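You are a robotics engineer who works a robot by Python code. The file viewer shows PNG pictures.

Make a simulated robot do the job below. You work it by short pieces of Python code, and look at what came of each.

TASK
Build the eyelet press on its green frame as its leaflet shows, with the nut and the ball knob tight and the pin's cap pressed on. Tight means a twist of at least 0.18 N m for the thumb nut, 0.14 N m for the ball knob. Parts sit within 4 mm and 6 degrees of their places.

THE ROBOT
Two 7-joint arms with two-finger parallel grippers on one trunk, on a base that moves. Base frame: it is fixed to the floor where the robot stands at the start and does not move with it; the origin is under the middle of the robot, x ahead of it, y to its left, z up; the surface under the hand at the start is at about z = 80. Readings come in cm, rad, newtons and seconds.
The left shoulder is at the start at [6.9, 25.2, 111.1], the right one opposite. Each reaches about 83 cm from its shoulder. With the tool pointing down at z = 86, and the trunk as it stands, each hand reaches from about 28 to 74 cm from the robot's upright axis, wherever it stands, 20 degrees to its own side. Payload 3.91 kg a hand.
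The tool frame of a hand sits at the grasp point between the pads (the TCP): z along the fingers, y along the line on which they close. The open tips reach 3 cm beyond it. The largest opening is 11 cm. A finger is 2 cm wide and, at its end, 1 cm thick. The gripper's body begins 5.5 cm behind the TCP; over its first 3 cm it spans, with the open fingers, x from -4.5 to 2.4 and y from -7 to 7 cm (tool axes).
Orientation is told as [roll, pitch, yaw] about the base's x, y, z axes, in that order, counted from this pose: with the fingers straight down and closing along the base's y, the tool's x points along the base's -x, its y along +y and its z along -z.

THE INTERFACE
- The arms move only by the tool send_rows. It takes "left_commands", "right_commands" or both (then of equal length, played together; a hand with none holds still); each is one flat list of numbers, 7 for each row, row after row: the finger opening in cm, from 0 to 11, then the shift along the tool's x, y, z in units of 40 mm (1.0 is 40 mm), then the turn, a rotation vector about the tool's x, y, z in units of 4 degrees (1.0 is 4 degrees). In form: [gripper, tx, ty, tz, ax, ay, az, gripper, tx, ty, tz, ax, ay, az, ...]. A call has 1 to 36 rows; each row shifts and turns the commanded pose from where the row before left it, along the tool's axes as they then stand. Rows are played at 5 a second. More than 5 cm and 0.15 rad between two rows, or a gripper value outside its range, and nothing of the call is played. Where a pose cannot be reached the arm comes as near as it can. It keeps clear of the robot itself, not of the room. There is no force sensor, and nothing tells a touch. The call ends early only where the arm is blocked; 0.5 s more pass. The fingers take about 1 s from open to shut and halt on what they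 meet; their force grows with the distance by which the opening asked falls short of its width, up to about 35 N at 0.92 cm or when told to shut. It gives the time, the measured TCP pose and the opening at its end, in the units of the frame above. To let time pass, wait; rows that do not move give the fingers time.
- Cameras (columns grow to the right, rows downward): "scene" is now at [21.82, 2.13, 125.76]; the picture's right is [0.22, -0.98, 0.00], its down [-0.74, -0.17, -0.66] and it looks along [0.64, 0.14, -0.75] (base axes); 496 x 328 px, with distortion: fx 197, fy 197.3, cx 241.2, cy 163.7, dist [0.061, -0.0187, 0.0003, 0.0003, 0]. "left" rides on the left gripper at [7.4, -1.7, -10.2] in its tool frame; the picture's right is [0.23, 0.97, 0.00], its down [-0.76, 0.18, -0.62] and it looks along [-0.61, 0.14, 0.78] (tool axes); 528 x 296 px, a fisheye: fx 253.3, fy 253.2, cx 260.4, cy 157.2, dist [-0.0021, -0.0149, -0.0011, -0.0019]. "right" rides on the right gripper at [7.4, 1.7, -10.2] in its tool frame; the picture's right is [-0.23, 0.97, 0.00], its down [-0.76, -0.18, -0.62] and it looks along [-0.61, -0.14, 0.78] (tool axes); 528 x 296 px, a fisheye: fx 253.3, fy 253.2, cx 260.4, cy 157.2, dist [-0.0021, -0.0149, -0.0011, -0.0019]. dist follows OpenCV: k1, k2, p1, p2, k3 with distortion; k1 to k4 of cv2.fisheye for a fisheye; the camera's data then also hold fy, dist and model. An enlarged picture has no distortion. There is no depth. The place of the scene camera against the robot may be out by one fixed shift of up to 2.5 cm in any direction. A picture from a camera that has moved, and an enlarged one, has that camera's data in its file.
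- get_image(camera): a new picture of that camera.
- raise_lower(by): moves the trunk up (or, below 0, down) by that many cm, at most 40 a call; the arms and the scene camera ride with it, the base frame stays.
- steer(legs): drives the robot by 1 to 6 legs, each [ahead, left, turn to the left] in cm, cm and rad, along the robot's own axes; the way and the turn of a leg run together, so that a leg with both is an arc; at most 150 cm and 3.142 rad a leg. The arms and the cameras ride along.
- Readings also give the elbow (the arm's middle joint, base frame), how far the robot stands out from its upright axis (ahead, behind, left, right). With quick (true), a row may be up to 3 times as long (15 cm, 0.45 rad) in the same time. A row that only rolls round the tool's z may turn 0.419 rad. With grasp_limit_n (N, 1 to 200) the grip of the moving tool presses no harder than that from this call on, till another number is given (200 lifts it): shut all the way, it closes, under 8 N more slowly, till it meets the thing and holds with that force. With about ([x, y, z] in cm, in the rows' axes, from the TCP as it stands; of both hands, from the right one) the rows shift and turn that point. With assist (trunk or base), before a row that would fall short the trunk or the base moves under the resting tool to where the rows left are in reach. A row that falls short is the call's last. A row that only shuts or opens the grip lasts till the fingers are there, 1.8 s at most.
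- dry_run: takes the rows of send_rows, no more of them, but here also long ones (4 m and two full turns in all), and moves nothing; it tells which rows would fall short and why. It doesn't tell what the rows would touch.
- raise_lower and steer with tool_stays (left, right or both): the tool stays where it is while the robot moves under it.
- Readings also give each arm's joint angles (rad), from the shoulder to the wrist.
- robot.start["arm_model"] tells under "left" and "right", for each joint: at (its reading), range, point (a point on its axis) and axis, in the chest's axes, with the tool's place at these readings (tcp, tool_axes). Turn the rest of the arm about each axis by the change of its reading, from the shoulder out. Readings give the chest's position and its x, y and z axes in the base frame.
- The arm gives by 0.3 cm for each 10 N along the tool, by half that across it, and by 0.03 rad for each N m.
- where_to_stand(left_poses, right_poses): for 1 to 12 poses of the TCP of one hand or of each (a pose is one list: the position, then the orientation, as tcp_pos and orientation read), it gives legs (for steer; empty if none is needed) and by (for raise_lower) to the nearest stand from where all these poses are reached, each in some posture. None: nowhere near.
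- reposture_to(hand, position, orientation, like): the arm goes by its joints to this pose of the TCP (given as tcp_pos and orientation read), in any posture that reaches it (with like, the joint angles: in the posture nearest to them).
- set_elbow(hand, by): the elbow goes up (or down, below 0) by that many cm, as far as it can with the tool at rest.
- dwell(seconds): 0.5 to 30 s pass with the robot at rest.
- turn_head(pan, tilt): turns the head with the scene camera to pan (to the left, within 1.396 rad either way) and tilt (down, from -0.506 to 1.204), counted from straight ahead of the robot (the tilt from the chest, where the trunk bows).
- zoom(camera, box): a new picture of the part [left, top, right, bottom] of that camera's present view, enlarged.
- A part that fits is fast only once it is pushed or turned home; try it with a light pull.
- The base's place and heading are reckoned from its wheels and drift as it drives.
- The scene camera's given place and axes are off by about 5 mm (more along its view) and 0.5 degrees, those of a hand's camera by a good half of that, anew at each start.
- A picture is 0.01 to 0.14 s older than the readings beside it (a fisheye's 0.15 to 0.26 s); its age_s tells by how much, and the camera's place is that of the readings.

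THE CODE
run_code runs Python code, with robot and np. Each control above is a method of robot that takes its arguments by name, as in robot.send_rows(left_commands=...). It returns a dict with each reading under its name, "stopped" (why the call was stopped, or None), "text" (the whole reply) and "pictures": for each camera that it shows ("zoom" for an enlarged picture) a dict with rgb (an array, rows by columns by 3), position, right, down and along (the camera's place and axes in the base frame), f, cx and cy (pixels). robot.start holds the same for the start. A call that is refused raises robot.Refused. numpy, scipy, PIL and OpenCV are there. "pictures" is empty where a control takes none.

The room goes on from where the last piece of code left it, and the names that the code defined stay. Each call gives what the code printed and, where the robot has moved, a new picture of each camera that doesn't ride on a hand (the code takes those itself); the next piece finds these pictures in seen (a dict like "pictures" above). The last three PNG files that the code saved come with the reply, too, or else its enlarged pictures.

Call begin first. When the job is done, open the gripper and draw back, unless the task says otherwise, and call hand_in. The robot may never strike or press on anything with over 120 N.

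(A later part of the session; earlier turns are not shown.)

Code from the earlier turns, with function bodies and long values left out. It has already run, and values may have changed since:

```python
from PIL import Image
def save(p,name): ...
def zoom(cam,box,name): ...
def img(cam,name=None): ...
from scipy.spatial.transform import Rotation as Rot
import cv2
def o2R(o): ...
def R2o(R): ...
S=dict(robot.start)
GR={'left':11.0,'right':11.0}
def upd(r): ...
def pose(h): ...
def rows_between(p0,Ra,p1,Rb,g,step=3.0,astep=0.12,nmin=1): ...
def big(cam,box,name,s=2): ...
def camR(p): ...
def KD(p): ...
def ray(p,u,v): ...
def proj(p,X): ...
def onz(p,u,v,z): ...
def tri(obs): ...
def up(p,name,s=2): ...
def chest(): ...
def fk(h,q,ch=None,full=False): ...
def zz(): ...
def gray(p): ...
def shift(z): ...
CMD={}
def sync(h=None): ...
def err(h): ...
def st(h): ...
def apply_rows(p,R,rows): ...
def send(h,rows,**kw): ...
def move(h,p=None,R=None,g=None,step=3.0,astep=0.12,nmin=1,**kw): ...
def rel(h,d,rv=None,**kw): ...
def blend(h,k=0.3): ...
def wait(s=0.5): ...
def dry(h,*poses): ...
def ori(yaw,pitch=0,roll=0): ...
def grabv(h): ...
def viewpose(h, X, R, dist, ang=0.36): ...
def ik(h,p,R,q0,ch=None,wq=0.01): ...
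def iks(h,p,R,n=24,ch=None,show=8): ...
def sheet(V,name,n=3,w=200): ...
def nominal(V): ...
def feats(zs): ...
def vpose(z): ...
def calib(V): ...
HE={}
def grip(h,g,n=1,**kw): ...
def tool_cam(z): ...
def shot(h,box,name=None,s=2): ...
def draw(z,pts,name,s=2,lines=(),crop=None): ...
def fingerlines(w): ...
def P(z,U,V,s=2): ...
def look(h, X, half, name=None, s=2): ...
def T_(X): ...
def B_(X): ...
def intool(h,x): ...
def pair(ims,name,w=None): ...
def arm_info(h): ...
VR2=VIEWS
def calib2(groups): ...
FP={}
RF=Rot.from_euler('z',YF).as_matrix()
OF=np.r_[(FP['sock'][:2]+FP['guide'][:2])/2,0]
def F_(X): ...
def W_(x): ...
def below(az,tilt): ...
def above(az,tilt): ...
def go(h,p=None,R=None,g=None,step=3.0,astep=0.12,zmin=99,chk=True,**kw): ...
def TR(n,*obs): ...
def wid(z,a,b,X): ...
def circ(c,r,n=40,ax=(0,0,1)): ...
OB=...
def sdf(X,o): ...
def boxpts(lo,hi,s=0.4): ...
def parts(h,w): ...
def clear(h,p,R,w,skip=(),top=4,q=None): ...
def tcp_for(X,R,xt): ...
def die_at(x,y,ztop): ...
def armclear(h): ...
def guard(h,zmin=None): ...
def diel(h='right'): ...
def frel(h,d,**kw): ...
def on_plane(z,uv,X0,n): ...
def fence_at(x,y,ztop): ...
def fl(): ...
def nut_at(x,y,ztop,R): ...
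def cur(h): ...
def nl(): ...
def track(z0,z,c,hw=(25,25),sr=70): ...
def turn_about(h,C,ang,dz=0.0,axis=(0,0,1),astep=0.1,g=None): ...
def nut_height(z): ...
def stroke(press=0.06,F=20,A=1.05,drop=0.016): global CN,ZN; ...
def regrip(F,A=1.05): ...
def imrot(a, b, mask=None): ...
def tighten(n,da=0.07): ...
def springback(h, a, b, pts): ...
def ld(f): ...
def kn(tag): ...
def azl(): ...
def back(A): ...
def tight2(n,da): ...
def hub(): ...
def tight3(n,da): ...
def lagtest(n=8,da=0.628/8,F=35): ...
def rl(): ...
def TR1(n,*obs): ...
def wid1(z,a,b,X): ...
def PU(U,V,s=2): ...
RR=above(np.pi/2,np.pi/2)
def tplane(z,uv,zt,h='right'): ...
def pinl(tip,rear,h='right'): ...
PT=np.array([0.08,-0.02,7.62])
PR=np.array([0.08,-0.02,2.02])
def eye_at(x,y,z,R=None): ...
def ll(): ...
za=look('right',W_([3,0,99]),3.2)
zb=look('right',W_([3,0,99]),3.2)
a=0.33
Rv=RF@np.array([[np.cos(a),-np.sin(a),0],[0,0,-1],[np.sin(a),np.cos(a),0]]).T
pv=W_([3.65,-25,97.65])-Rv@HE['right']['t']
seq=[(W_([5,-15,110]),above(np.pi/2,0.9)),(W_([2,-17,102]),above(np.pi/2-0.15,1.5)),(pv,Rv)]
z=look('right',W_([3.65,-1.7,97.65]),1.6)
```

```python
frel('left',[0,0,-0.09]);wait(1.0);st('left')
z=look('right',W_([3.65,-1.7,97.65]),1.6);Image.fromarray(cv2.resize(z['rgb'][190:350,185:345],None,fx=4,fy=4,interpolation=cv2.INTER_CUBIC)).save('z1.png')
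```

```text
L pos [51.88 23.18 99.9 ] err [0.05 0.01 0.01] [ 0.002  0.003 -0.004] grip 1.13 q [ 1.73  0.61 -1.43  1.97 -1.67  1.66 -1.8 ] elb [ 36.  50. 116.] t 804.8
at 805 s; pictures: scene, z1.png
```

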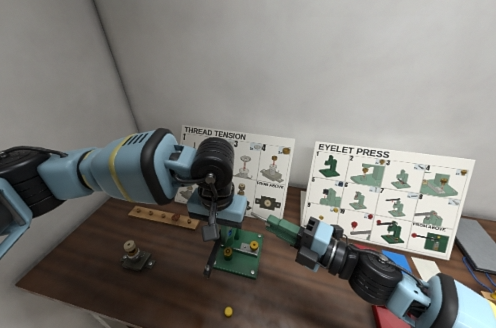

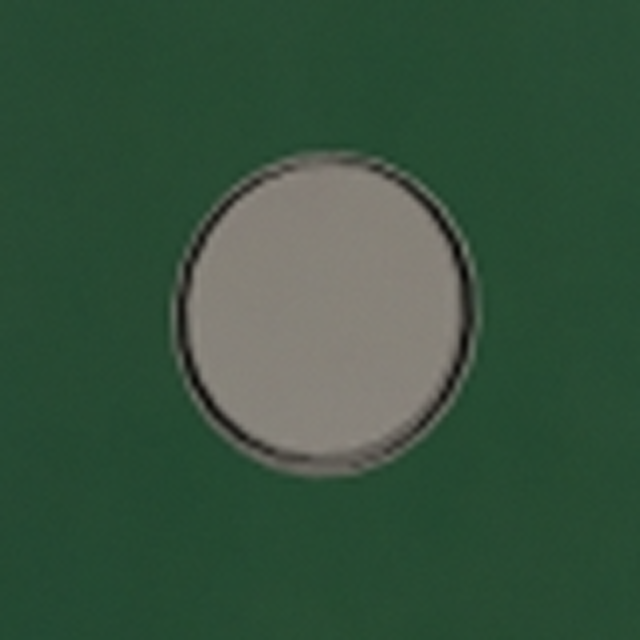

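```python
PV=np.array([3.63,0,97.67])
def pin_at(y,dx=0,dz=0): return tcp_for(W_([PV[0]+dx,y,PV[2]+dz]),RR,PT)
print(clear('right',pin_at(2.7),RR,1.7),dry('right',(pin_at(-7,-1),RR),(pin_at(-2.3),RR),(pin_at(2.7),RR)))
go('right',pin_at(-7,-1),RR);go('right',pin_at(-4),step=1);go('right',pin_at(-2.2),step=0.6);wait();st('right');print(armclear('right')[:2])
def pl2(): return pinl(PT,PR)[1:]+[circ(W_([PV[0],-1.7,PV[2]]),0.44,ax=RF[:,1]),circ(W_([PV[0],-1.7,PV[2]]),1.4,ax=RF[:,1])]
za=look('right',W_([3.65,-2,97.65]),2.0);draw(za,[],'z1.png',lines=pl2())
zb=look('left',W_([3.65,-3,97.65]),3.0);draw(zb,[],'z2.png',s=1.5,lines=pl2())
```

```text
[(0.17, 'fing', 'clevis'), (1.24, 'fing', 'ram'), (2.0, 'fing', 'spring'), (3.59, 'fing', 'arm')] every row is in reach
R pos [61.87 15.31 97.52] err [-0.07  0.08 -0.05] [0.001 0.001 0.002] grip 1.62 q [ 1.06  0.39 -0.97  1.4  -0.8   0.82 -1.53] elb [ 46. -27.  99.] t 811.7
[(9.3, 'forearm', 'tray'), (11.2, 'elbow', 'ball')]
at 812 s; pictures: scene, z1.png, z2.png
```

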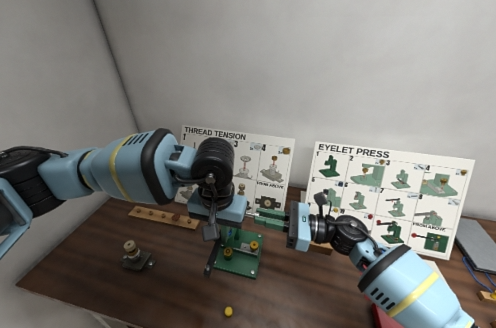

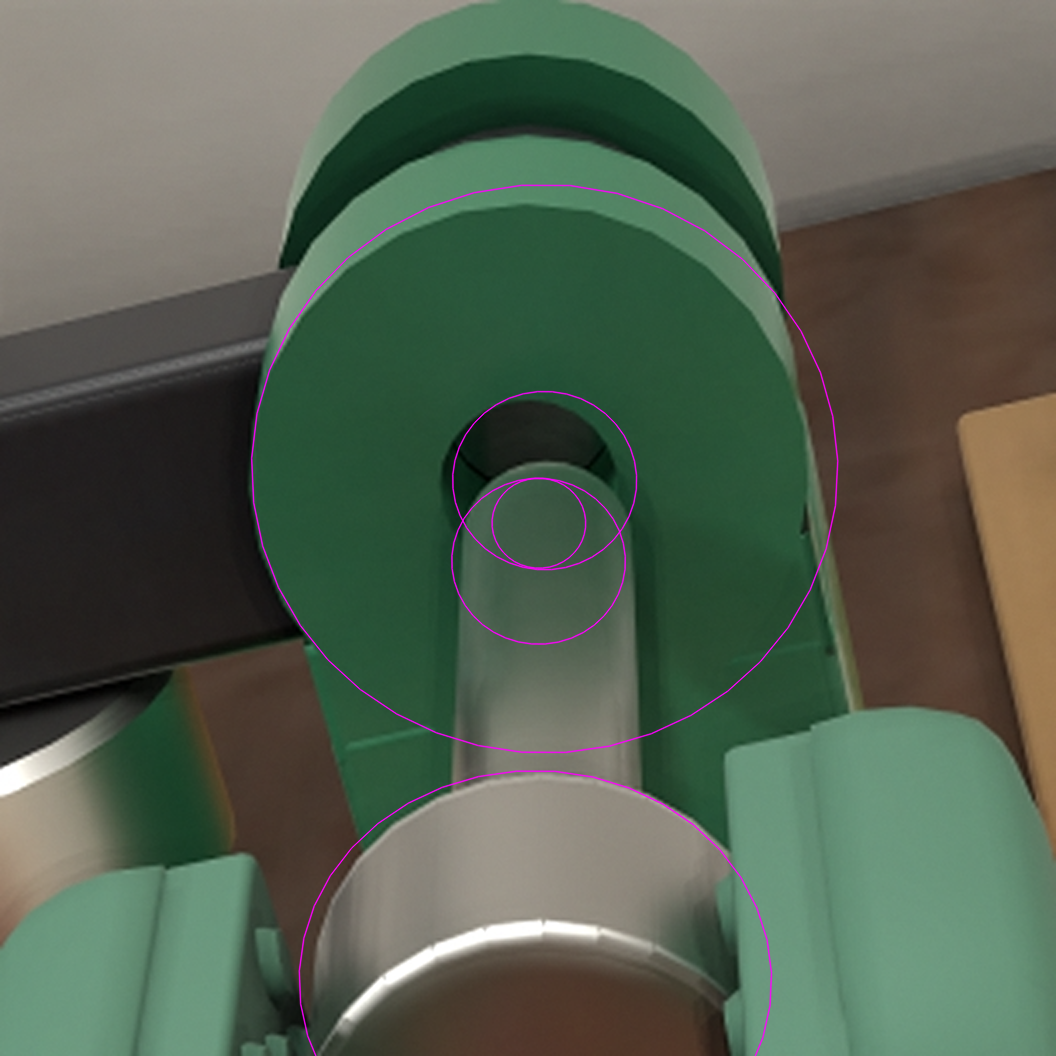

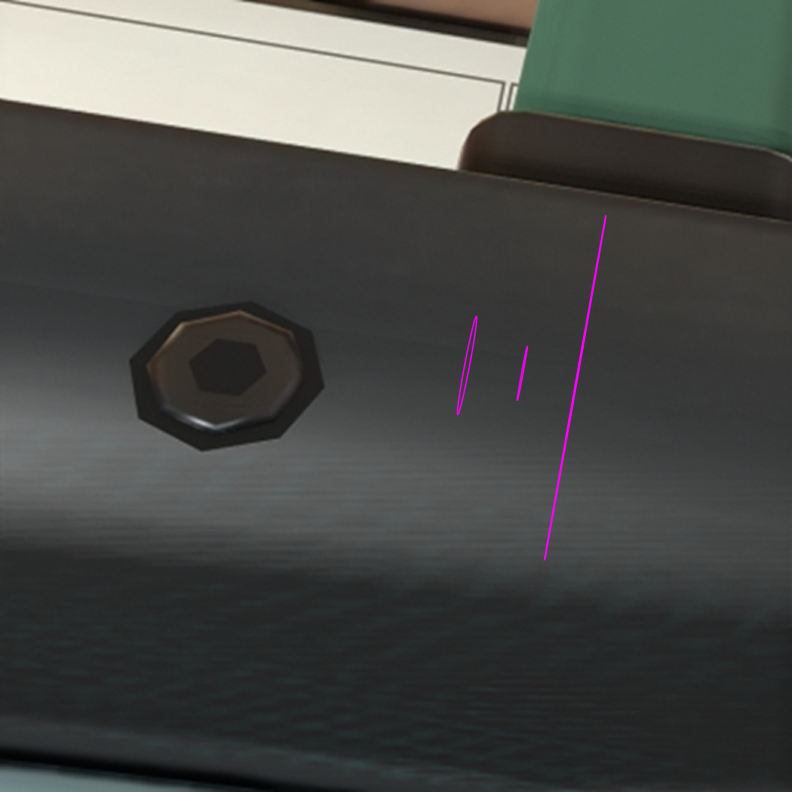

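```python
frel('right',[-0.08,0,-0.03]);wait()
c=proj(img('right'),intool('right',[0,0,4]))[0];PB=[c[0]-40,c[1]-45,c[0]+40,c[1]+35]
z0=shot('right',PB);u0=proj(z0,intool('right',PR+[0.75,0,0]))[0];ims=[]
for d in (1.2,1.0,1.0):
    frel('right',[0,d,0],step=0.2);wait();z=shot('right',PB);ims.append(z);t=track(z0,z,u0,(50,25),sr=30)
    print(round(F_(intool('right',PT))[1],2),t,np.round(F_(pose('right')[0])-F_(CMD['right'][0]),2),np.round(err('left')[0],2))
    if abs(t[1])>6: break
pair(ims,'z1.png')
```

```text
-0.98 [-2.06  0.77  0.99] [ 0.08  0.01 -0.11] [0.05 0.   0.02]
0.02 [1.09 0.85 0.99] [-0.07  0.05 -0.08] [0.05 0.   0.01]
1.02 [0.27 1.15 1.  ] [-0.02  0.17 -0.04] [0.05 0.   0.01]
at 819 s; pictures: scene, z1.png
```

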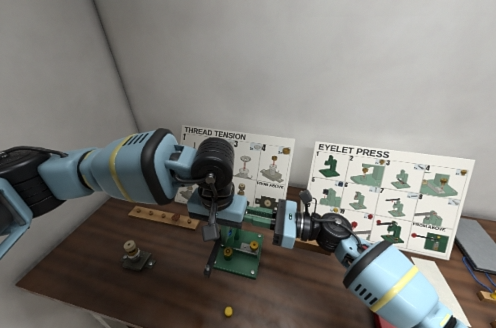

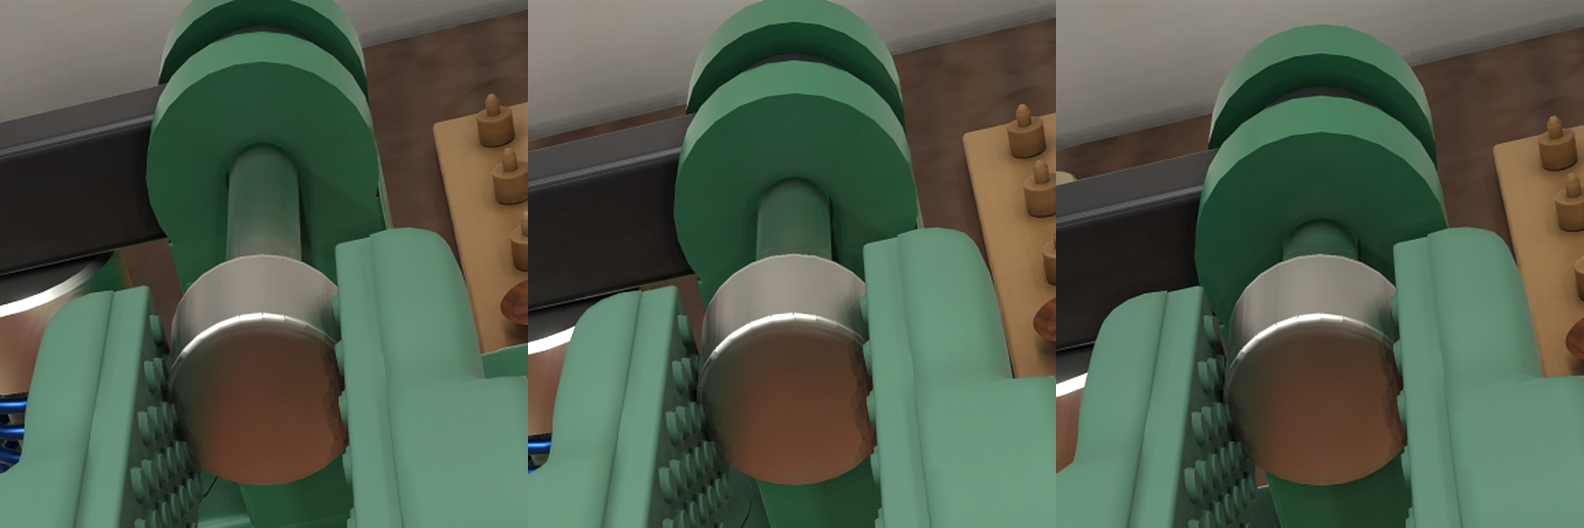

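```python
ims=[]
for d in (1.2,0.45,0.2):
    frel('right',[0,d,0],step=0.2);wait();z=shot('right',PB);t=track(z0,z,u0,(50,25),sr=30)
    print(round(F_(intool('right',PT))[1],2),t,np.round(F_(pose('right')[0])-F_(CMD['right'][0]),2),track(ims[-1],z,(265,130),(60,40),sr=60) if ims else '');ims.append(z)
pair(ims,'z1.png');look('scene',W_([3,0,97.6]),6,'z2.png')
```

```text
2.22 [0.29 1.19 0.99] [0.03 0.02 0.05] 
2.67 [0.48 1.3  0.97] [-0.02  0.08  0.07] [-0.74 18.21  0.97]
2.87 [0.49 1.3  0.97] [-0.02 -0.1   0.07] [-0.5   0.59  0.99]
at 824 s; pictures: scene, z1.png, z2.png
```

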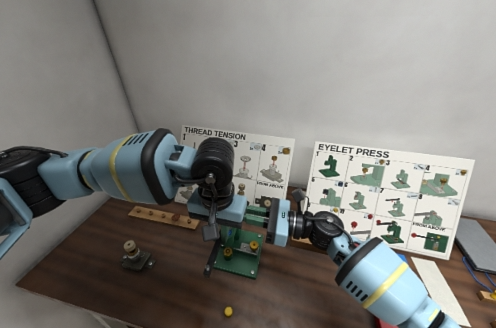

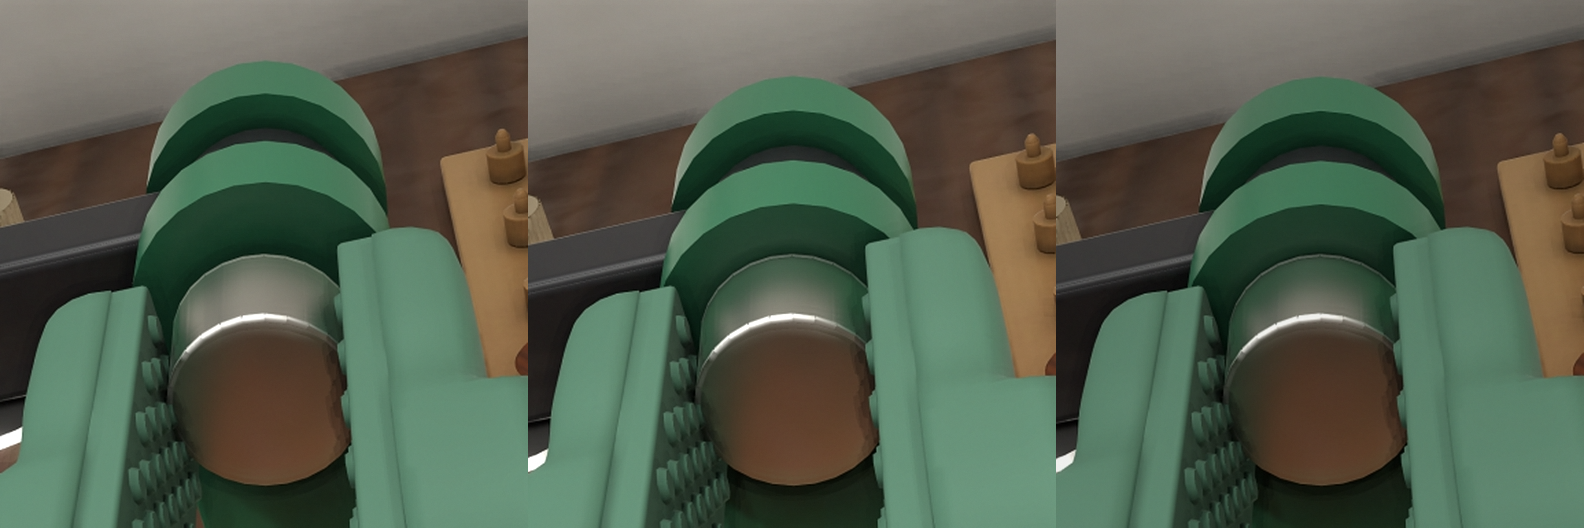

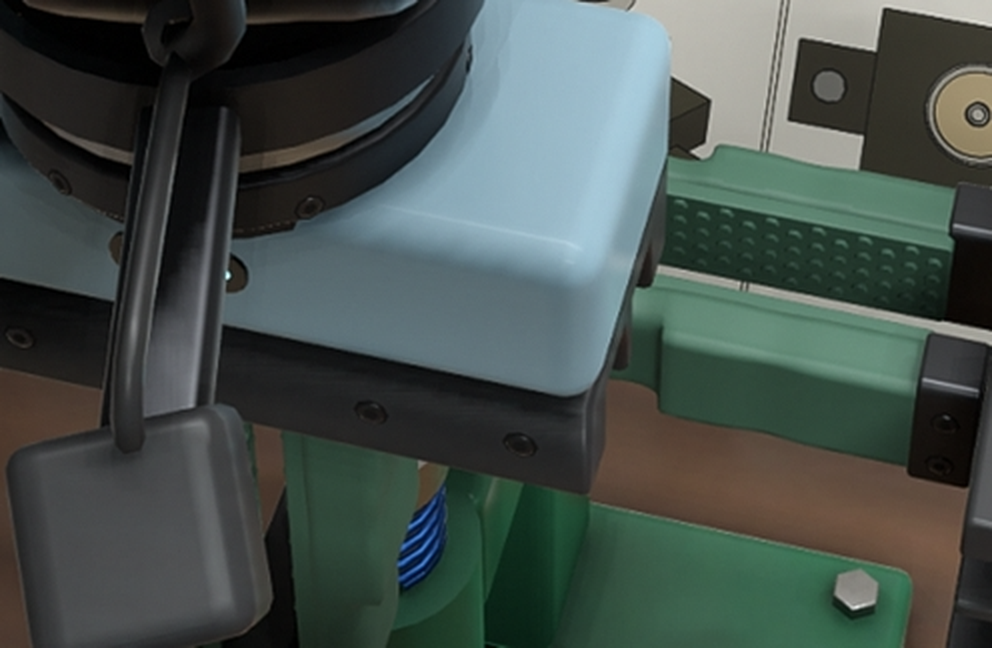

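```python
turn_about('left',W_(PV),-0.035,axis=RF[:,1],astep=0.012);grip('left',3.0,2);rel('left',[0,0,5],step=0.8);wait()
go('left',W_([-6,10,108]),below(0.8,0.1),g=3.0)
R=above(-np.pi/2+0.0,0.9);p=viewpose('left',W_([0,1,97]),R,25,ang=0.33);print(F_(p),clear('left',p,R,3));go('left',p,R,g=8);wait()
za=look('left',W_([-3,0,97]),10,'z1.png');zb=look('left',W_([3.65,2,97.65]),2.5,'z2.png',s=1.5);st('right')
```

```text
[  0.29363056  11.05781606 105.84345307] [(8.55, 'fing', 'clevis'), (9.11, 'body', 'leaflets'), (10.44, 'fing', 'ram'), (11.46, 'fing', 'spring')]
R pos [60.84 20.07 97.65] err [-0.01 -0.09  0.11] [ 0.002  0.    -0.   ] grip 1.66 q [ 1.09  0.28 -1.    1.34 -0.84  0.76 -1.52] elb [ 47. -24.  98.] t 833.0
at 833 s; pictures: scene, z1.png, z2.png
```

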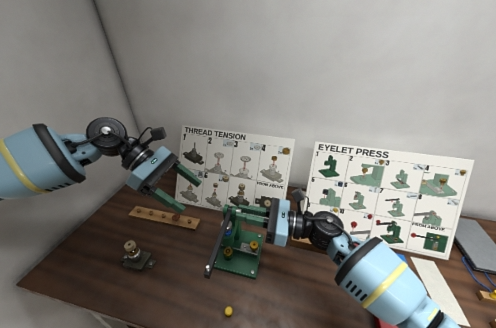

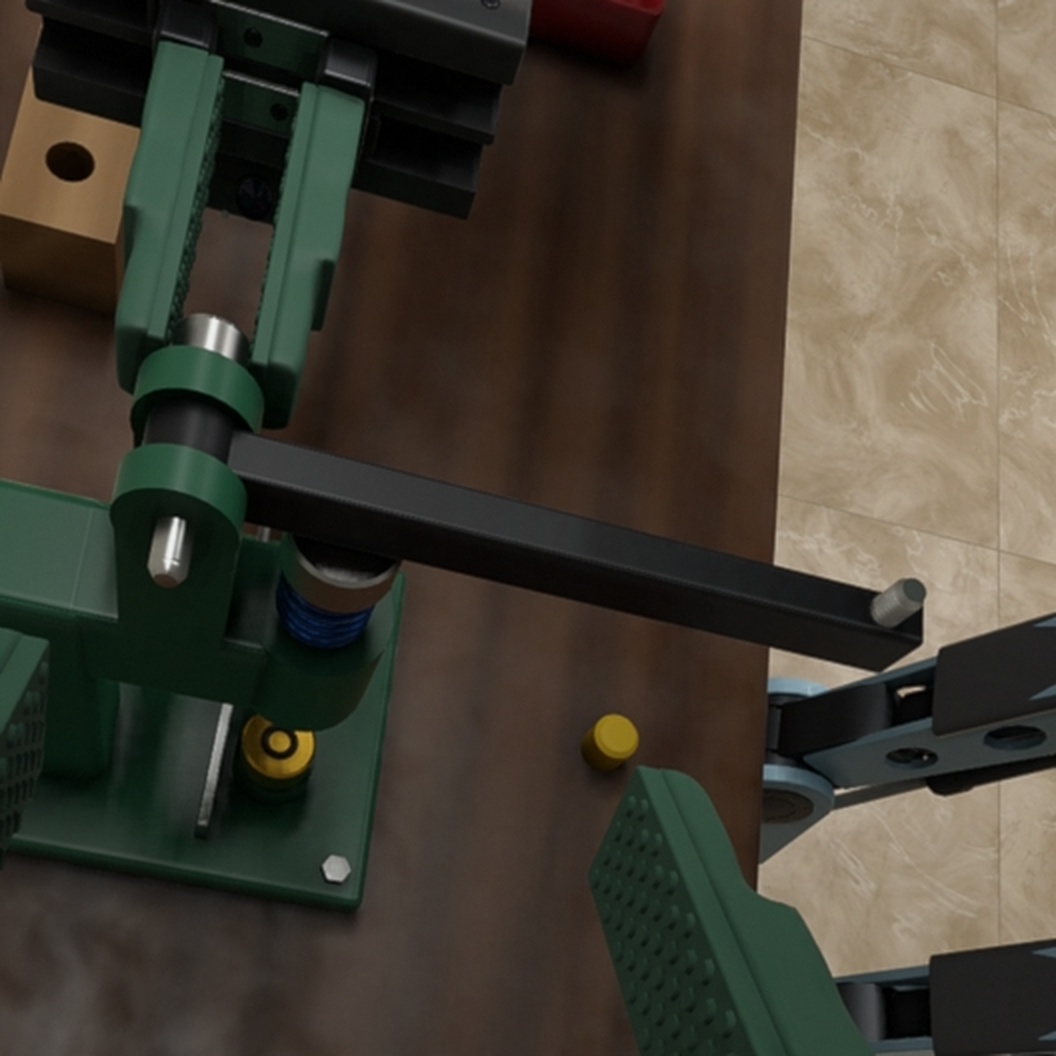

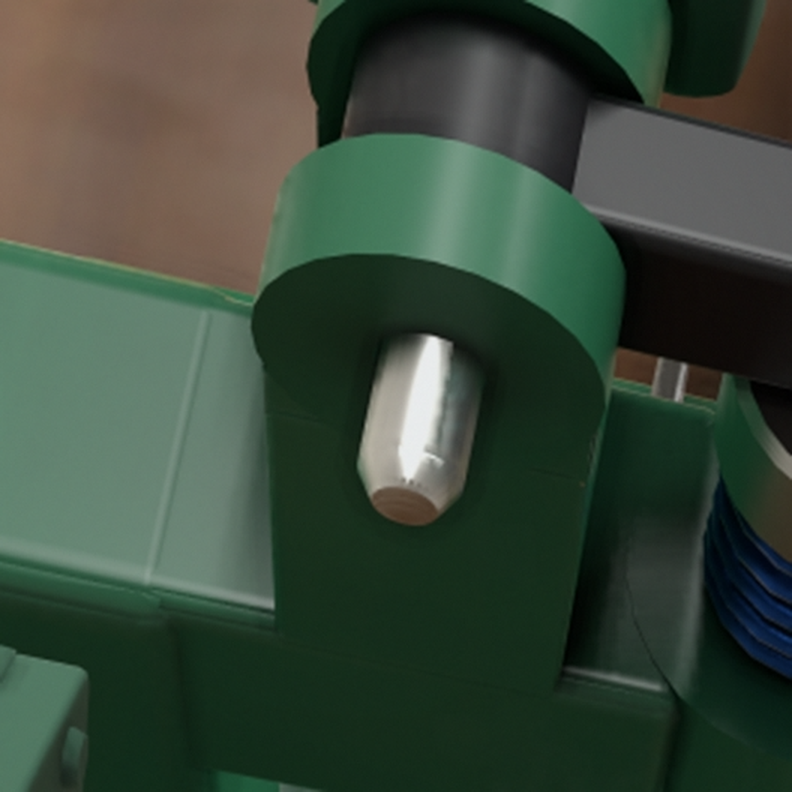

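```python
TR('cap',(za,(617,736)),(VR2[9][0],(326,967)))
LS=on_plane(za,PU(910,590),OF,RF[:,1]);print('lever stud top',F_(LS))
print('pin tip',F_(on_plane(zb,PU(404,505,1.5),W_([3.62,0,97.66]),np.array([0,0,1.]))))
OB['lever']=('b',[-13.6,-0.65,95.6],[4.7,0.65,98.7]);OB['lstud']=('c',[-12.4,0],0.5,96,99);del OB['cap']
TC=0.4;ct,sn=np.cos(TC),np.sin(TC)
xtC=np.array([0.25,0,3.0])
for az in (0.5,0.8,1.1,1.4):
    R=below(az,TC);p=tcp_for(np.r_[FP['cap'][:2],80.40+0.75*sn],R,xtC);q,e=ik('left',p,R,[1.9,0.2,-1.9,2,-1.8,1.4,-0.5]);print(az,np.round(q,2),round(e,3),clear('left',p,R,2.8,q=q,skip=('table',),top=3),clear('left',p+[0,0,4],R,2.8,skip=('table',),top=2))
```

```text
cap [-12.82  -4.05  81.44] [0.06, 0.06]
lever stud top [-1.21159839e+01 -2.33686735e-15  9.89981715e+01]
pin tip [ 3.62444132  2.88383344 97.66      ]
0.5 [ 1.82  0.19 -2.21  2.12 -2.22  1.41 -0.51] 0.0 [(1.58, 'forearm', 'lever'), (1.91, 'forearm', 'lstud'), (2.4, 'motor', 'lever')] [(1.48, 'motor', 'lever'), (1.81, 'motor', 'lstud')]
0.8 [ 1.79  0.17 -2.15  2.04 -2.1   1.48 -0.31] 0.0 [(1.43, 'forearm', 'lever'), (1.63, 'forearm', 'lstud'), (2.93, 'motor', 'lever')] [(1.62, 'motor', 'lever'), (2.14, 'motor', 'lstud')]
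1.1 [ 1.76  0.16 -2.09  1.95 -1.97  1.52 -0.12] 0.0 [(1.28, 'forearm', 'lever'), (1.29, 'forearm', 'lstud'), (3.45, 'motor', 'lever')] [(1.91, 'motor', 'lever'), (2.6, 'motor', 'lstud')]
1.4 [ 1.74  0.16 -2.05  1.87 -1.86  1.54  0.06] 0.0 [(1.09, 'forearm', 'lstud'), (1.26, 'forearm', 'lever'), (3.92, 'motor', 'lever')] [(2.37, 'motor', 'lever'), (2.84, 'motor', 'lstud')]
at 833 s; pictures: none, as the robot has not moved
```

```python
for TC in (0.4,0.55):
  for az in (0.3,0.6,0.9):
    ct,sn=np.cos(TC),np.sin(TC)
    R=below(az,TC);p=tcp_for(np.r_[FP['cap'][:2],80.40+0.75*sn],R,xtC)
    for q0 in ([1.9,0.2,-1.9,2,-1.8,1.4,-0.5],[2.4,0.0,-2.5,2,-1.8,1.2,0]):
        q,e=ik('left',p,R,q0);print(TC,az,np.round(q,2),round(e,3),np.round(F_(fk('left',q,full=True)[2][3])),clear('left',p,R,2.8,q=q,skip=('table',),top=2))
```

```text
0.4 0.3 [ 1.85  0.21 -2.25  2.16 -2.31  1.35 -0.64] 0.0 [-10.  17. 118.] [(1.75, 'forearm', 'lever'), (2.07, 'motor', 'lever')]
0.4 0.3 [ 2.17 -0.15 -2.56  2.16 -2.22  0.95 -0.29] 0.0 [-11.   6. 128.] [(2.07, 'motor', 'lever'), (2.76, 'motor', 'lstud')]
0.4 0.6 [ 1.81  0.18 -2.19  2.09 -2.18  1.44 -0.44] 0.0 [-10.  16. 117.] [(1.5, 'forearm', 'lever'), (1.84, 'forearm', 'lstud')]
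0.4 0.6 [ 2.14 -0.14 -2.51  2.09 -2.02  1.01 -0.18] 0.0 [-11.   6. 127.] [(2.58, 'motor', 'lever'), (3.31, 'motor', 'lstud')]
0.4 0.9 [ 1.78  0.17 -2.13  2.01 -2.05  1.5  -0.25] 0.0 [-10.  15. 116.] [(1.41, 'forearm', 'lever'), (1.5, 'forearm', 'lstud')]
0.4 0.9 [ 2.11 -0.13 -2.46  2.01 -1.84  1.05 -0.07] 0.0 [-11.   6. 126.] [(3.1, 'motor', 'lever'), (3.83, 'motor', 'lstud')]
0.55 0.3 [ 1.84  0.11 -2.32  2.18 -2.4   1.48 -0.5 ] 0.0 [-10.  14. 117.] [(2.64, 'forearm', 'lever'), (2.95, 'forearm', 'lstud')]
0.55 0.3 [ 2.11 -0.22 -2.57  2.18 -2.28  1.15 -0.17] 0.0 [-11.   4. 126.] [(3.54, 'motor', 'lever'), (4.43, 'motor', 'lstud')]
0.55 0.6 [ 1.8   0.07 -2.24  2.08 -2.22  1.56 -0.33] 0.0 [-10.  13. 116.] [(2.22, 'forearm', 'lever'), (2.56, 'forearm', 'lstud')]
0.55 0.6 [ 2.12 -0.26 -2.52  2.08 -2.02  1.14 -0.07] 0.0 [-12.   2. 126.] [(4.23, 'motor', 'lever'), (5.07, 'motor', 'lstud')]
0.55 0.9 [ 1.77  0.05 -2.18  1.97 -2.05  1.61 -0.17] 0.0 [-10.  12. 115.] [(1.98, 'forearm', 'lever'), (2.14, 'forearm', 'lstud')]
0.55 0.9 [ 2.09 -0.24 -2.47  1.97 -1.8   1.17 -0.  ] 0.0 [-11.   3. 125.] [(4.84, 'motor', 'lever'), (5.61, 'motor', 'lstud')]
at 833 s; pictures: none, as the robot has not moved
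```

```python
TC=0.45;ct,sn=np.cos(TC),np.sin(TC);Rc=below(0.7,TC)
pgc=tcp_for(np.r_[FP['cap'][:2],80.40+0.75*sn],Rc,xtC)
seq=[(W_([-10,10,110]),below(0.9,0.1)),(pgc+RF@[-3,-3,24],below(0.7,0.25)),(pgc+RF@[-3,-3,14],Rc),(pgc+RF@[-2,-2,6],Rc),(pgc+[0,0,2.0],Rc)]
print(dry('left',*seq,(pgc,Rc)))
for (p0,Ra),(p1,Rb) in zip(seq[:-1],seq[1:]):
    print(min(clear('left',p0+(p1-p0)*s,Rot.from_rotvec(s*Rot.from_matrix(Rb@Ra.T).as_rotvec()).as_matrix()@Ra,2.8,skip=('table',),top=1)[0] for s in np.linspace(0,1,7)))
def safe(h,p,R,g=None,zel=None,**kw):
    p0,Ra=CMD[h];n=max(1,int(np.ceil(np.linalg.norm(p-p0)/4)))
    for s in np.arange(1,n+1)/n:
        pp,RR_=p0+(p-p0)*s,Rot.from_rotvec(s*Rot.from_matrix(R@Ra.T).as_rotvec()).as_matrix()@Ra
        for k in range(3):
            q,e=ik(h,pp,RR_,S[h+'_joint angles']);c=[x for x in clear(h,pp,RR_,GR[h] or 2,q=q,top=40) if x[1] in('forearm','elbow')][:1]
            if not c or c[0][0]>3: break
            upd(robot.set_elbow(hand=h,by=4.0));print('elbow up',c,np.round(S[h+'_elbow']))
        go(h,pp,RR_,g=g,**kw)
go('left',*seq[0],g=2.8);go('left',*seq[1])
for p,R in seq[2:]: safe('left',p,R,step=2)
wait();st('left');print(clear('left',pgc,Rc,2.8,q=ik('left',pgc,Rc,S['left_joint angles'])[0],skip=('table',)))
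z=look('left',FP['cap'],3);draw(z,[FP['cap']],'z1.png',s=1.5,lines=[circ(np.r_[FP['cap'][:2],81.52],0.7),circ(np.r_[FP['cap'][:2],80.05],0.9)])
```

```text
every row is in reach
(6.65, 'fing', 'lstud')
(4.82, 'fing', 'lever')
(4.25, 'motor', 'lever')
(2.55, 'motor', 'lever')
L pos [44.02 16.63 85.53] err [ 0.01 -0.07 -0.  ] [-0.001 -0.    -0.002] grip 2.77 q [ 1.84  0.16 -2.14  2.11 -2.11  1.54 -0.35] elb [ 44.  37. 117.] t 845.2
[(1.6, 'forearm', 'lever'), (1.82, 'forearm', 'lstud'), (3.32, 'motor', 'lever'), (4.1, 'motor', 'lstud')]
at 845 s; pictures: scene, z1.png
```

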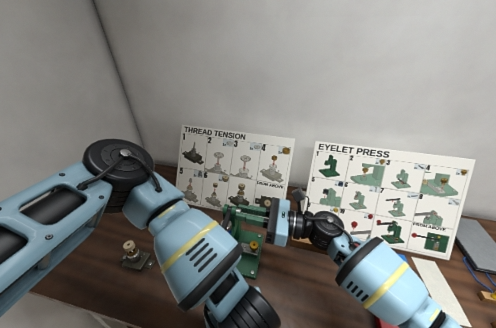

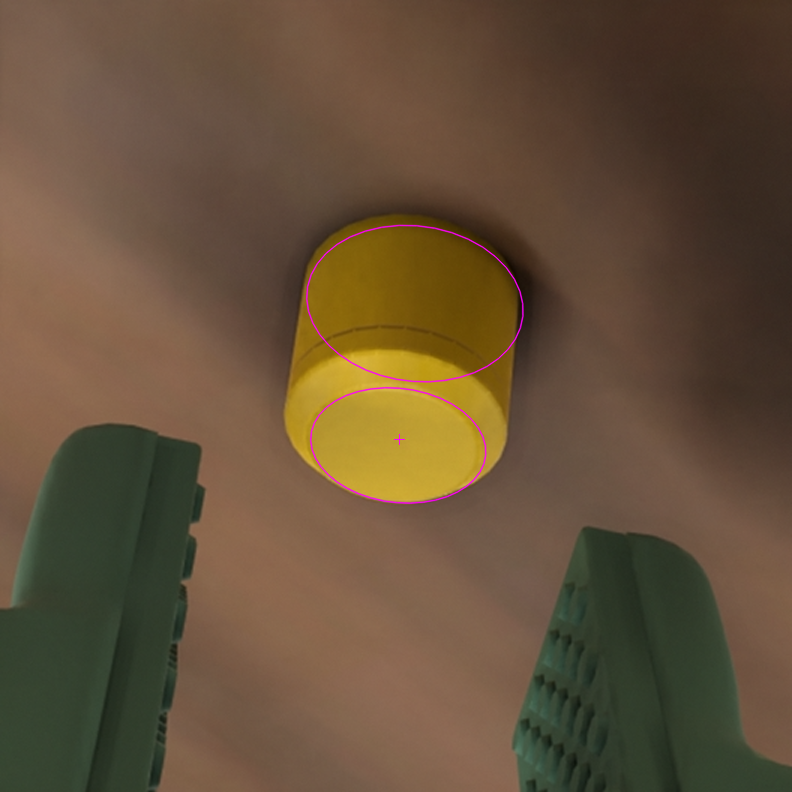

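```python
upd(robot.set_elbow(hand='left',by=7.0));st('left')
move('left',pgc+[0,0,0.03]-0.04*Rc[:,1],step=0.5);wait();print(clear('left',*CMD['left'],2.8,q=S['left_joint angles'],skip=('table',),top=2))
print(grip('left',0,2,grasp_limit_n=35));wait();st('left');pgl=cur('left')
za=look('left',FP['cap'],2.5)
CAP_AX=pgl[1].T@[0,0,-1.]
for p,R in (seq[4],seq[3],seq[2],seq[1]): go('left',p,R,step=2)
go('left',*seq[0]);wait()
zb=look('left',intool('left',[0,0,2.5]),2.5);pair([za,zb],'z1.png')
```

```text
L pos [43.96 16.61 85.59] err [-0.05 -0.09  0.06] [-0.002 -0.001 -0.   ] grip 2.77 q [ 2.05 -0.01 -2.33  2.1  -1.99  1.27 -0.22] elb [ 45.  32. 124.] t 846.2
[(3.09, 'forearm', 'lever'), (3.33, 'motor', 'lever')]
1.63
L pos [44.13 16.67 83.61] err [ 0.1  -0.02  0.04] [ 0.     0.001 -0.001] grip 1.63 q [ 1.96  0.01 -2.33  2.06 -2.05  1.32 -0.23] elb [ 45.  33. 121.] t 849.1
at 857 s; pictures: scene, z1.png
```

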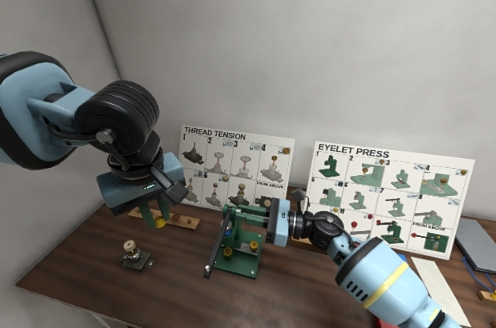

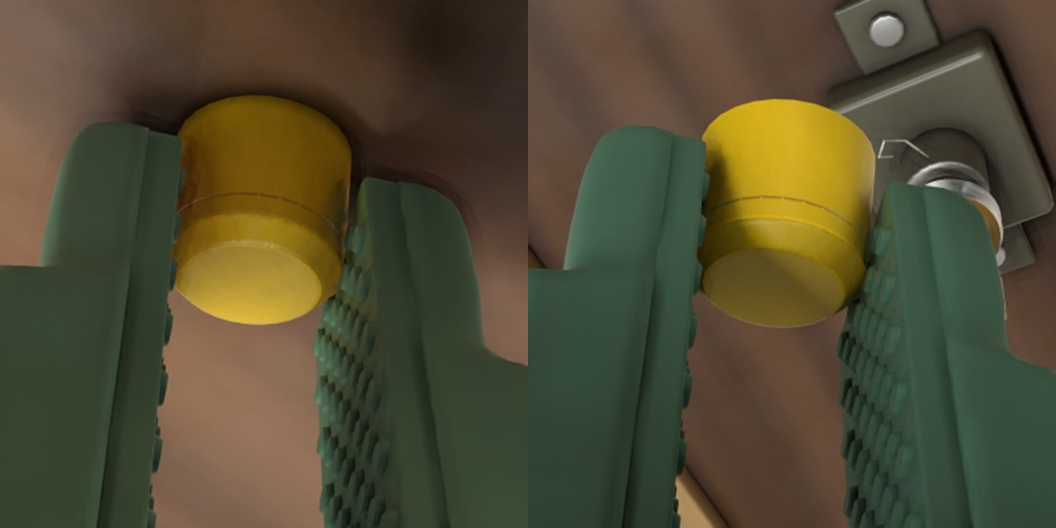

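```python
X0=pgl[1].T@(np.r_[FP['cap'][:2],81.56]-pgl[0]);CAP_B=on_plane(tool_cam(zb),(246,288),X0,CAP_AX);CAP_M=CAP_B+1.51*CAP_AX;print(X0,CAP_B,CAP_M,CAP_AX)
RC=above(-np.pi/2,np.pi/2-TC);print(RF.T@RC@CAP_AX)
def cap_at(y,dx=0,dz=0): return tcp_for(W_([3.62+dx,y,97.66+dz]),RC,CAP_M)
print(dry('left',(cap_at(12,-2,5),RC),(cap_at(9),RC),(cap_at(1.7),RC)),clear('left',cap_at(1.75),RC,1.7))
go('left',cap_at(12,-2,5),RC);go('left',cap_at(9));wait();st('left')
def cl():
    p,R=cur('left');b=p+R@CAP_B;a=R@CAP_AX;return [circ(b,0.68,ax=a),circ(b+1.51*a,0.9,ax=a),circ(b+1.51*a,0.4,ax=a),circ(W_([3.62,2.88,97.66]),0.22,ax=RF[:,1]),circ(W_([3.62,1.7,97.66]),0.42,ax=RF[:,1])]
zr=look('right',intool('left',CAP_M),2.2);draw(zr,[],'z1.png',s=1.5,lines=cl())
```

```text
[-0.07876762  0.07315009  2.28244527] [-0.05285413 -0.03841654  2.26990572] [ 0.60309407 -0.03892697  3.6299909 ] [ 4.34402784e-01 -3.38034396e-04  9.00718661e-01]
[ 3.38034396e-04 -9.99999748e-01 -6.24845710e-04]
every row is in reach [(0.39, 'fing', 'clevis'), (1.49, 'fing', 'lever'), (1.92, 'fing', 'ram'), (2.62, 'fing', 'spring')]
L pos [57.37 37.01 98.79] err [-0.04 -0.05  0.12] [-0.    -0.001 -0.001] grip 1.63 q [ 1.68  1.04 -1.68  1.47 -0.44  1.04 -1.67] elb [ 25.  58. 116.] t 861.5
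at 861 s; pictures: scene, z1.png
```

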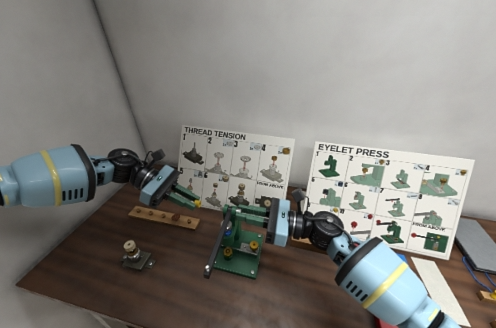

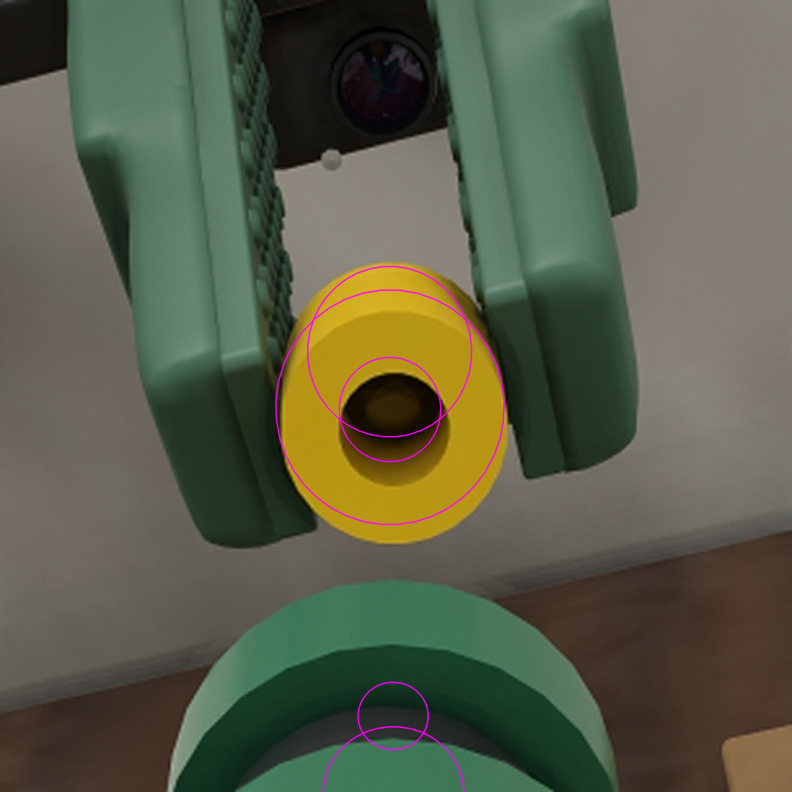

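```python
print('cheek top (inner face, y=+0.67)',F_(on_plane(zr,PU(394,645,1.5),W_([0,0.67,0]),RF[:,1])),'outer',F_(on_plane(zr,PU(394,580,1.5),W_([0,1.7,0]),RF[:,1])))
print('mouth',F_(on_plane(zr,PU(394,428,1.5),W_([0,9,0]),RF[:,1])),'cur',F_(cur('left')[0]+cur('left')[1]@CAP_M))
go('left',cap_at(3.5),step=1.2);wait();st('left')
zl=look('left',W_([3.62,3.2,97.66]),2.2);draw(zl,[],'z1.png',lines=cl())
zs=look('scene',W_([3.62,3,97.66]),3.5);draw(zs,[],'z2.png')
```

```text
cheek top (inner face, y=+0.67) [ 3.9212659   0.67       98.92778607] outer [ 3.91925461  1.7        98.91027441]
mouth [ 3.60879185  9.         97.52103201] cur [ 3.61004976  8.95025026 97.68234766]
L pos [58.49 31.68 98.85] err [-0.01 -0.02  0.12] [-0.002 -0.001  0.   ] grip 1.63 q [ 1.7   0.97 -1.71  1.55 -0.45  0.91 -1.61] elb [ 27.  57. 116.] t 863.4
at 863 s; pictures: scene, z1.png, z2.png
```

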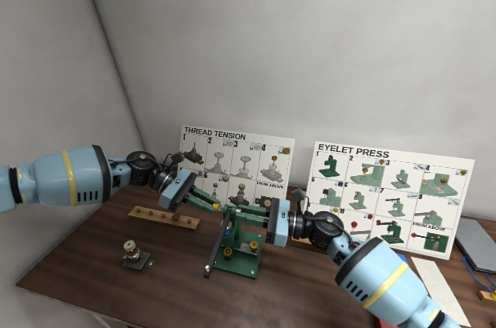

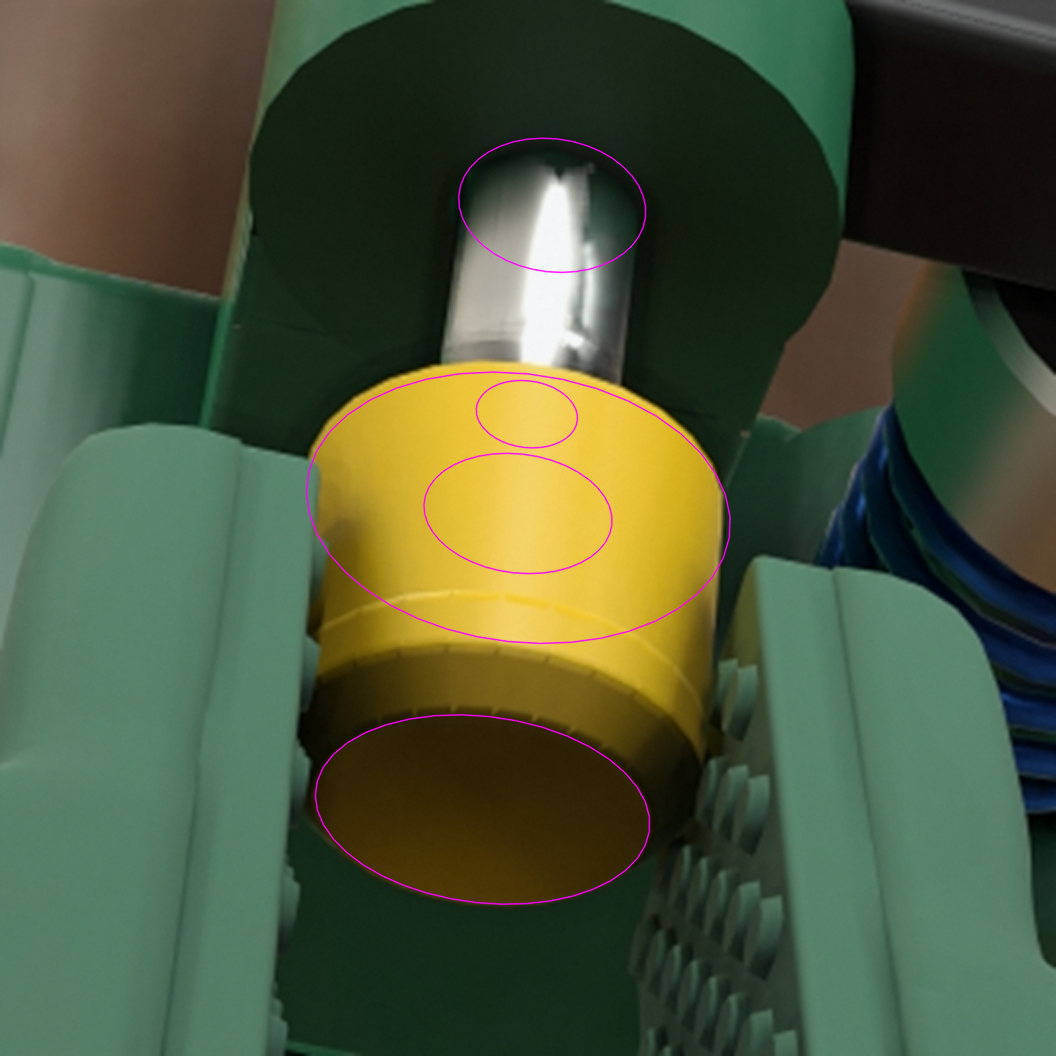

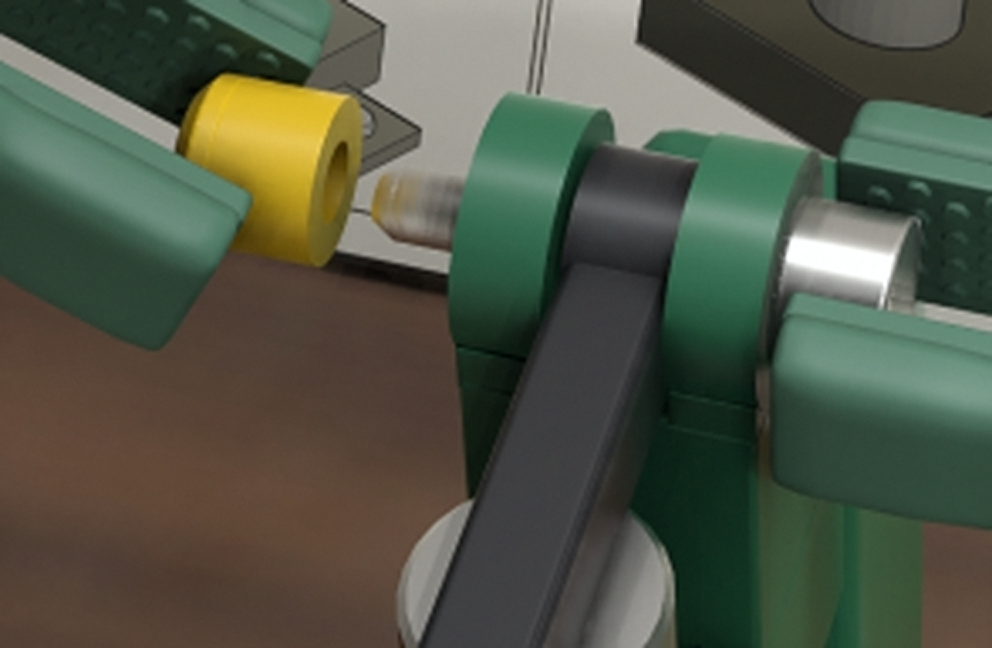

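```python
frel('left',[0,-0.5,-0.16],step=0.2);wait(0.8);st('left')
zs=look('scene',W_([3.62,2.5,97.66]),3.0);up(zs,'z1.png')
```

```text
L pos [58.61 31.28 98.59] err [0.01 0.07 0.02] [-0.002 -0.001  0.   ] grip 1.63 q [ 1.7   0.96 -1.71  1.55 -0.45  0.9  -1.61] elb [ 27.  57. 116.] t 864.9
at 865 s; pictures: scene, z1.png
```

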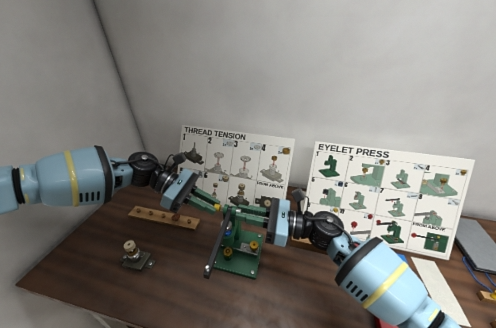

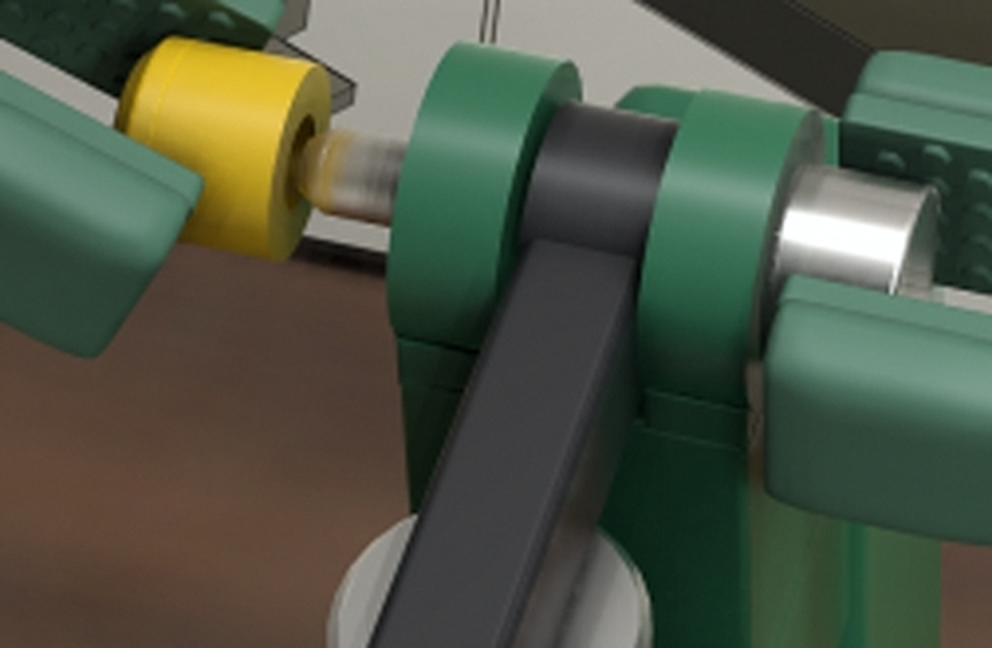

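```python
c=proj(img('scene'),W_([3.62,1.0,97.66]))[0];SB=[c[0]-21,c[1]-14,c[0]+21,c[1]+14]
def sv(): return shot('scene',SB)
def ferr(h): return np.round(F_(pose(h)[0])-F_(CMD[h][0]),2)
ims=[sv()]
for i in range(3):
    frel('left',[0,-0.3,-0.04*(i==0)],step=0.12);wait();ims.append(sv());print(round(F_(intool('left',CAP_M))[1],2),ferr('left'),ferr('right'))
Image.fromarray(np.vstack([np.hstack([x['rgb'] for x in ims[k:k+2]]) for k in (0,2)])).save('z1.png')
```

```text
2.69 [0.05 0.16 0.12] [-0.03 -0.09  0.11]
2.39 [0.02 0.   0.02] [-0.02 -0.08  0.08]
2.09 [ 0.03 -0.04  0.08] [-0.03 -0.09  0.08]
at 869 s; pictures: scene, z1.png
```

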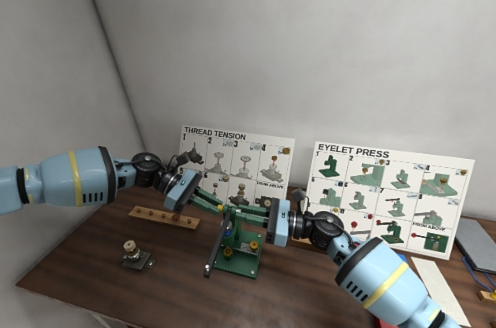

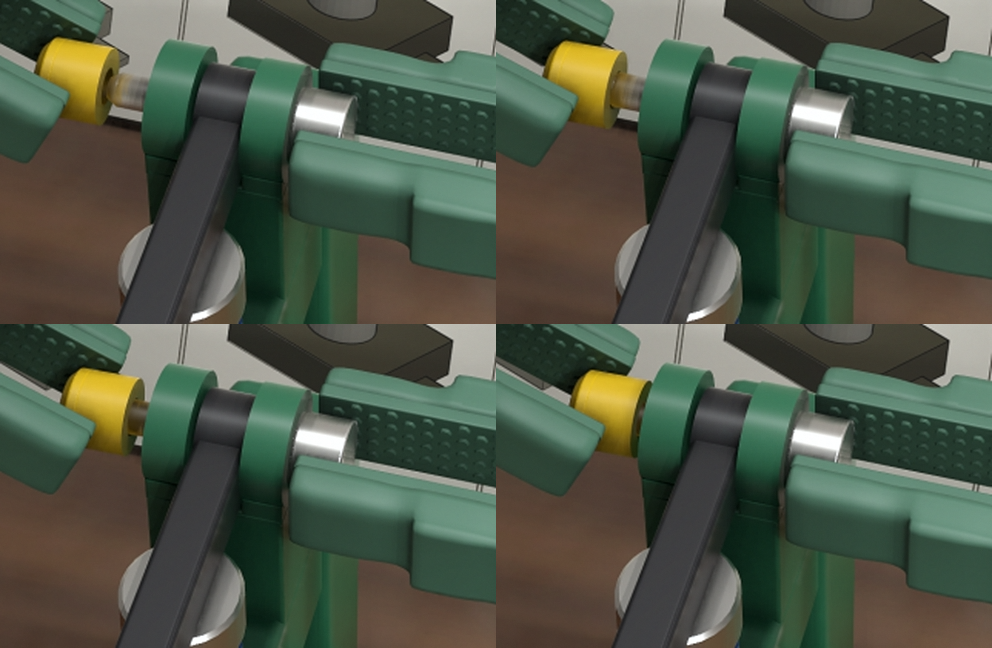

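```python
def both(dl,dr,n=2):
    rows={}
    for h,d in (('left',dl),('right',dr)):
        p,R=CMD[h];rows[h]=rows_between(p,R,p+RF@np.array(d,float),R,GR[h],nmin=n)
    r=upd(robot.send_rows(left_commands=[float(x) for w in rows['left'] for x in w],right_commands=[float(x) for w in rows['right'] for x in w]))
    for h in rows: CMD[h]=apply_rows(*CMD[h],rows[h])
    return r
s0=ims[-1];c=proj(img('left'),intool('left',CAP_M))[0];CB=[c[0]-36,c[1]-40,c[0]+36,c[1]+32];l0=shot('left',CB);ucap=proj(l0,intool('left',CAP_B))[0]
def capstate():
    s=sv();l=shot('left',CB);ref=track(s0,s,(215,75),(25,30),sr=10);cap=track(s0,s,(115,68),(22,25),sr=25);hd=track(s0,s,(335,108),(22,18),sr=20)
    print('cmd',round(F_(intool('left',CAP_M))[1],2),'cap moved',round((cap[0]-ref[0])/45,3),cap[2],'head moved',round((hd[0]-ref[0])/45,3),'slip px',track(l0,l,ucap+[0,-25],(70,40),sr=40),ferr('left'),ferr('right'));return s,l
for i in range(4):
    both([0,-0.15,0],[0,0.08,0]);wait();s,l=capstate()
pair([l0,l,s],'z1.png')
```

```text
cmd 1.94 cap moved 0.085 1.0 head moved 0.0 slip px [-0.04  0.05  1.  ] [-0.03 -0.02  0.05] [-0.03 -0.16  0.08]
cmd 1.79 cap moved 0.253 0.95 head moved 0.002 slip px [-0.13  0.13  1.  ] [0.03 0.08 0.05] [-0.01 -0.24  0.08]
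cmd 1.64 cap moved 0.276 0.94 head moved 0.002 slip px [-0.17  0.2   1.  ] [0.05 0.1  0.02] [-0.01 -0.32  0.08]
cmd 1.49 cap moved 0.287 0.93 head moved 0.002 slip px [-0.17  0.25  1.  ] [0.06 0.23 0.02] [-0.01 -0.4   0.08]
at 873 s; pictures: scene, z1.png
```

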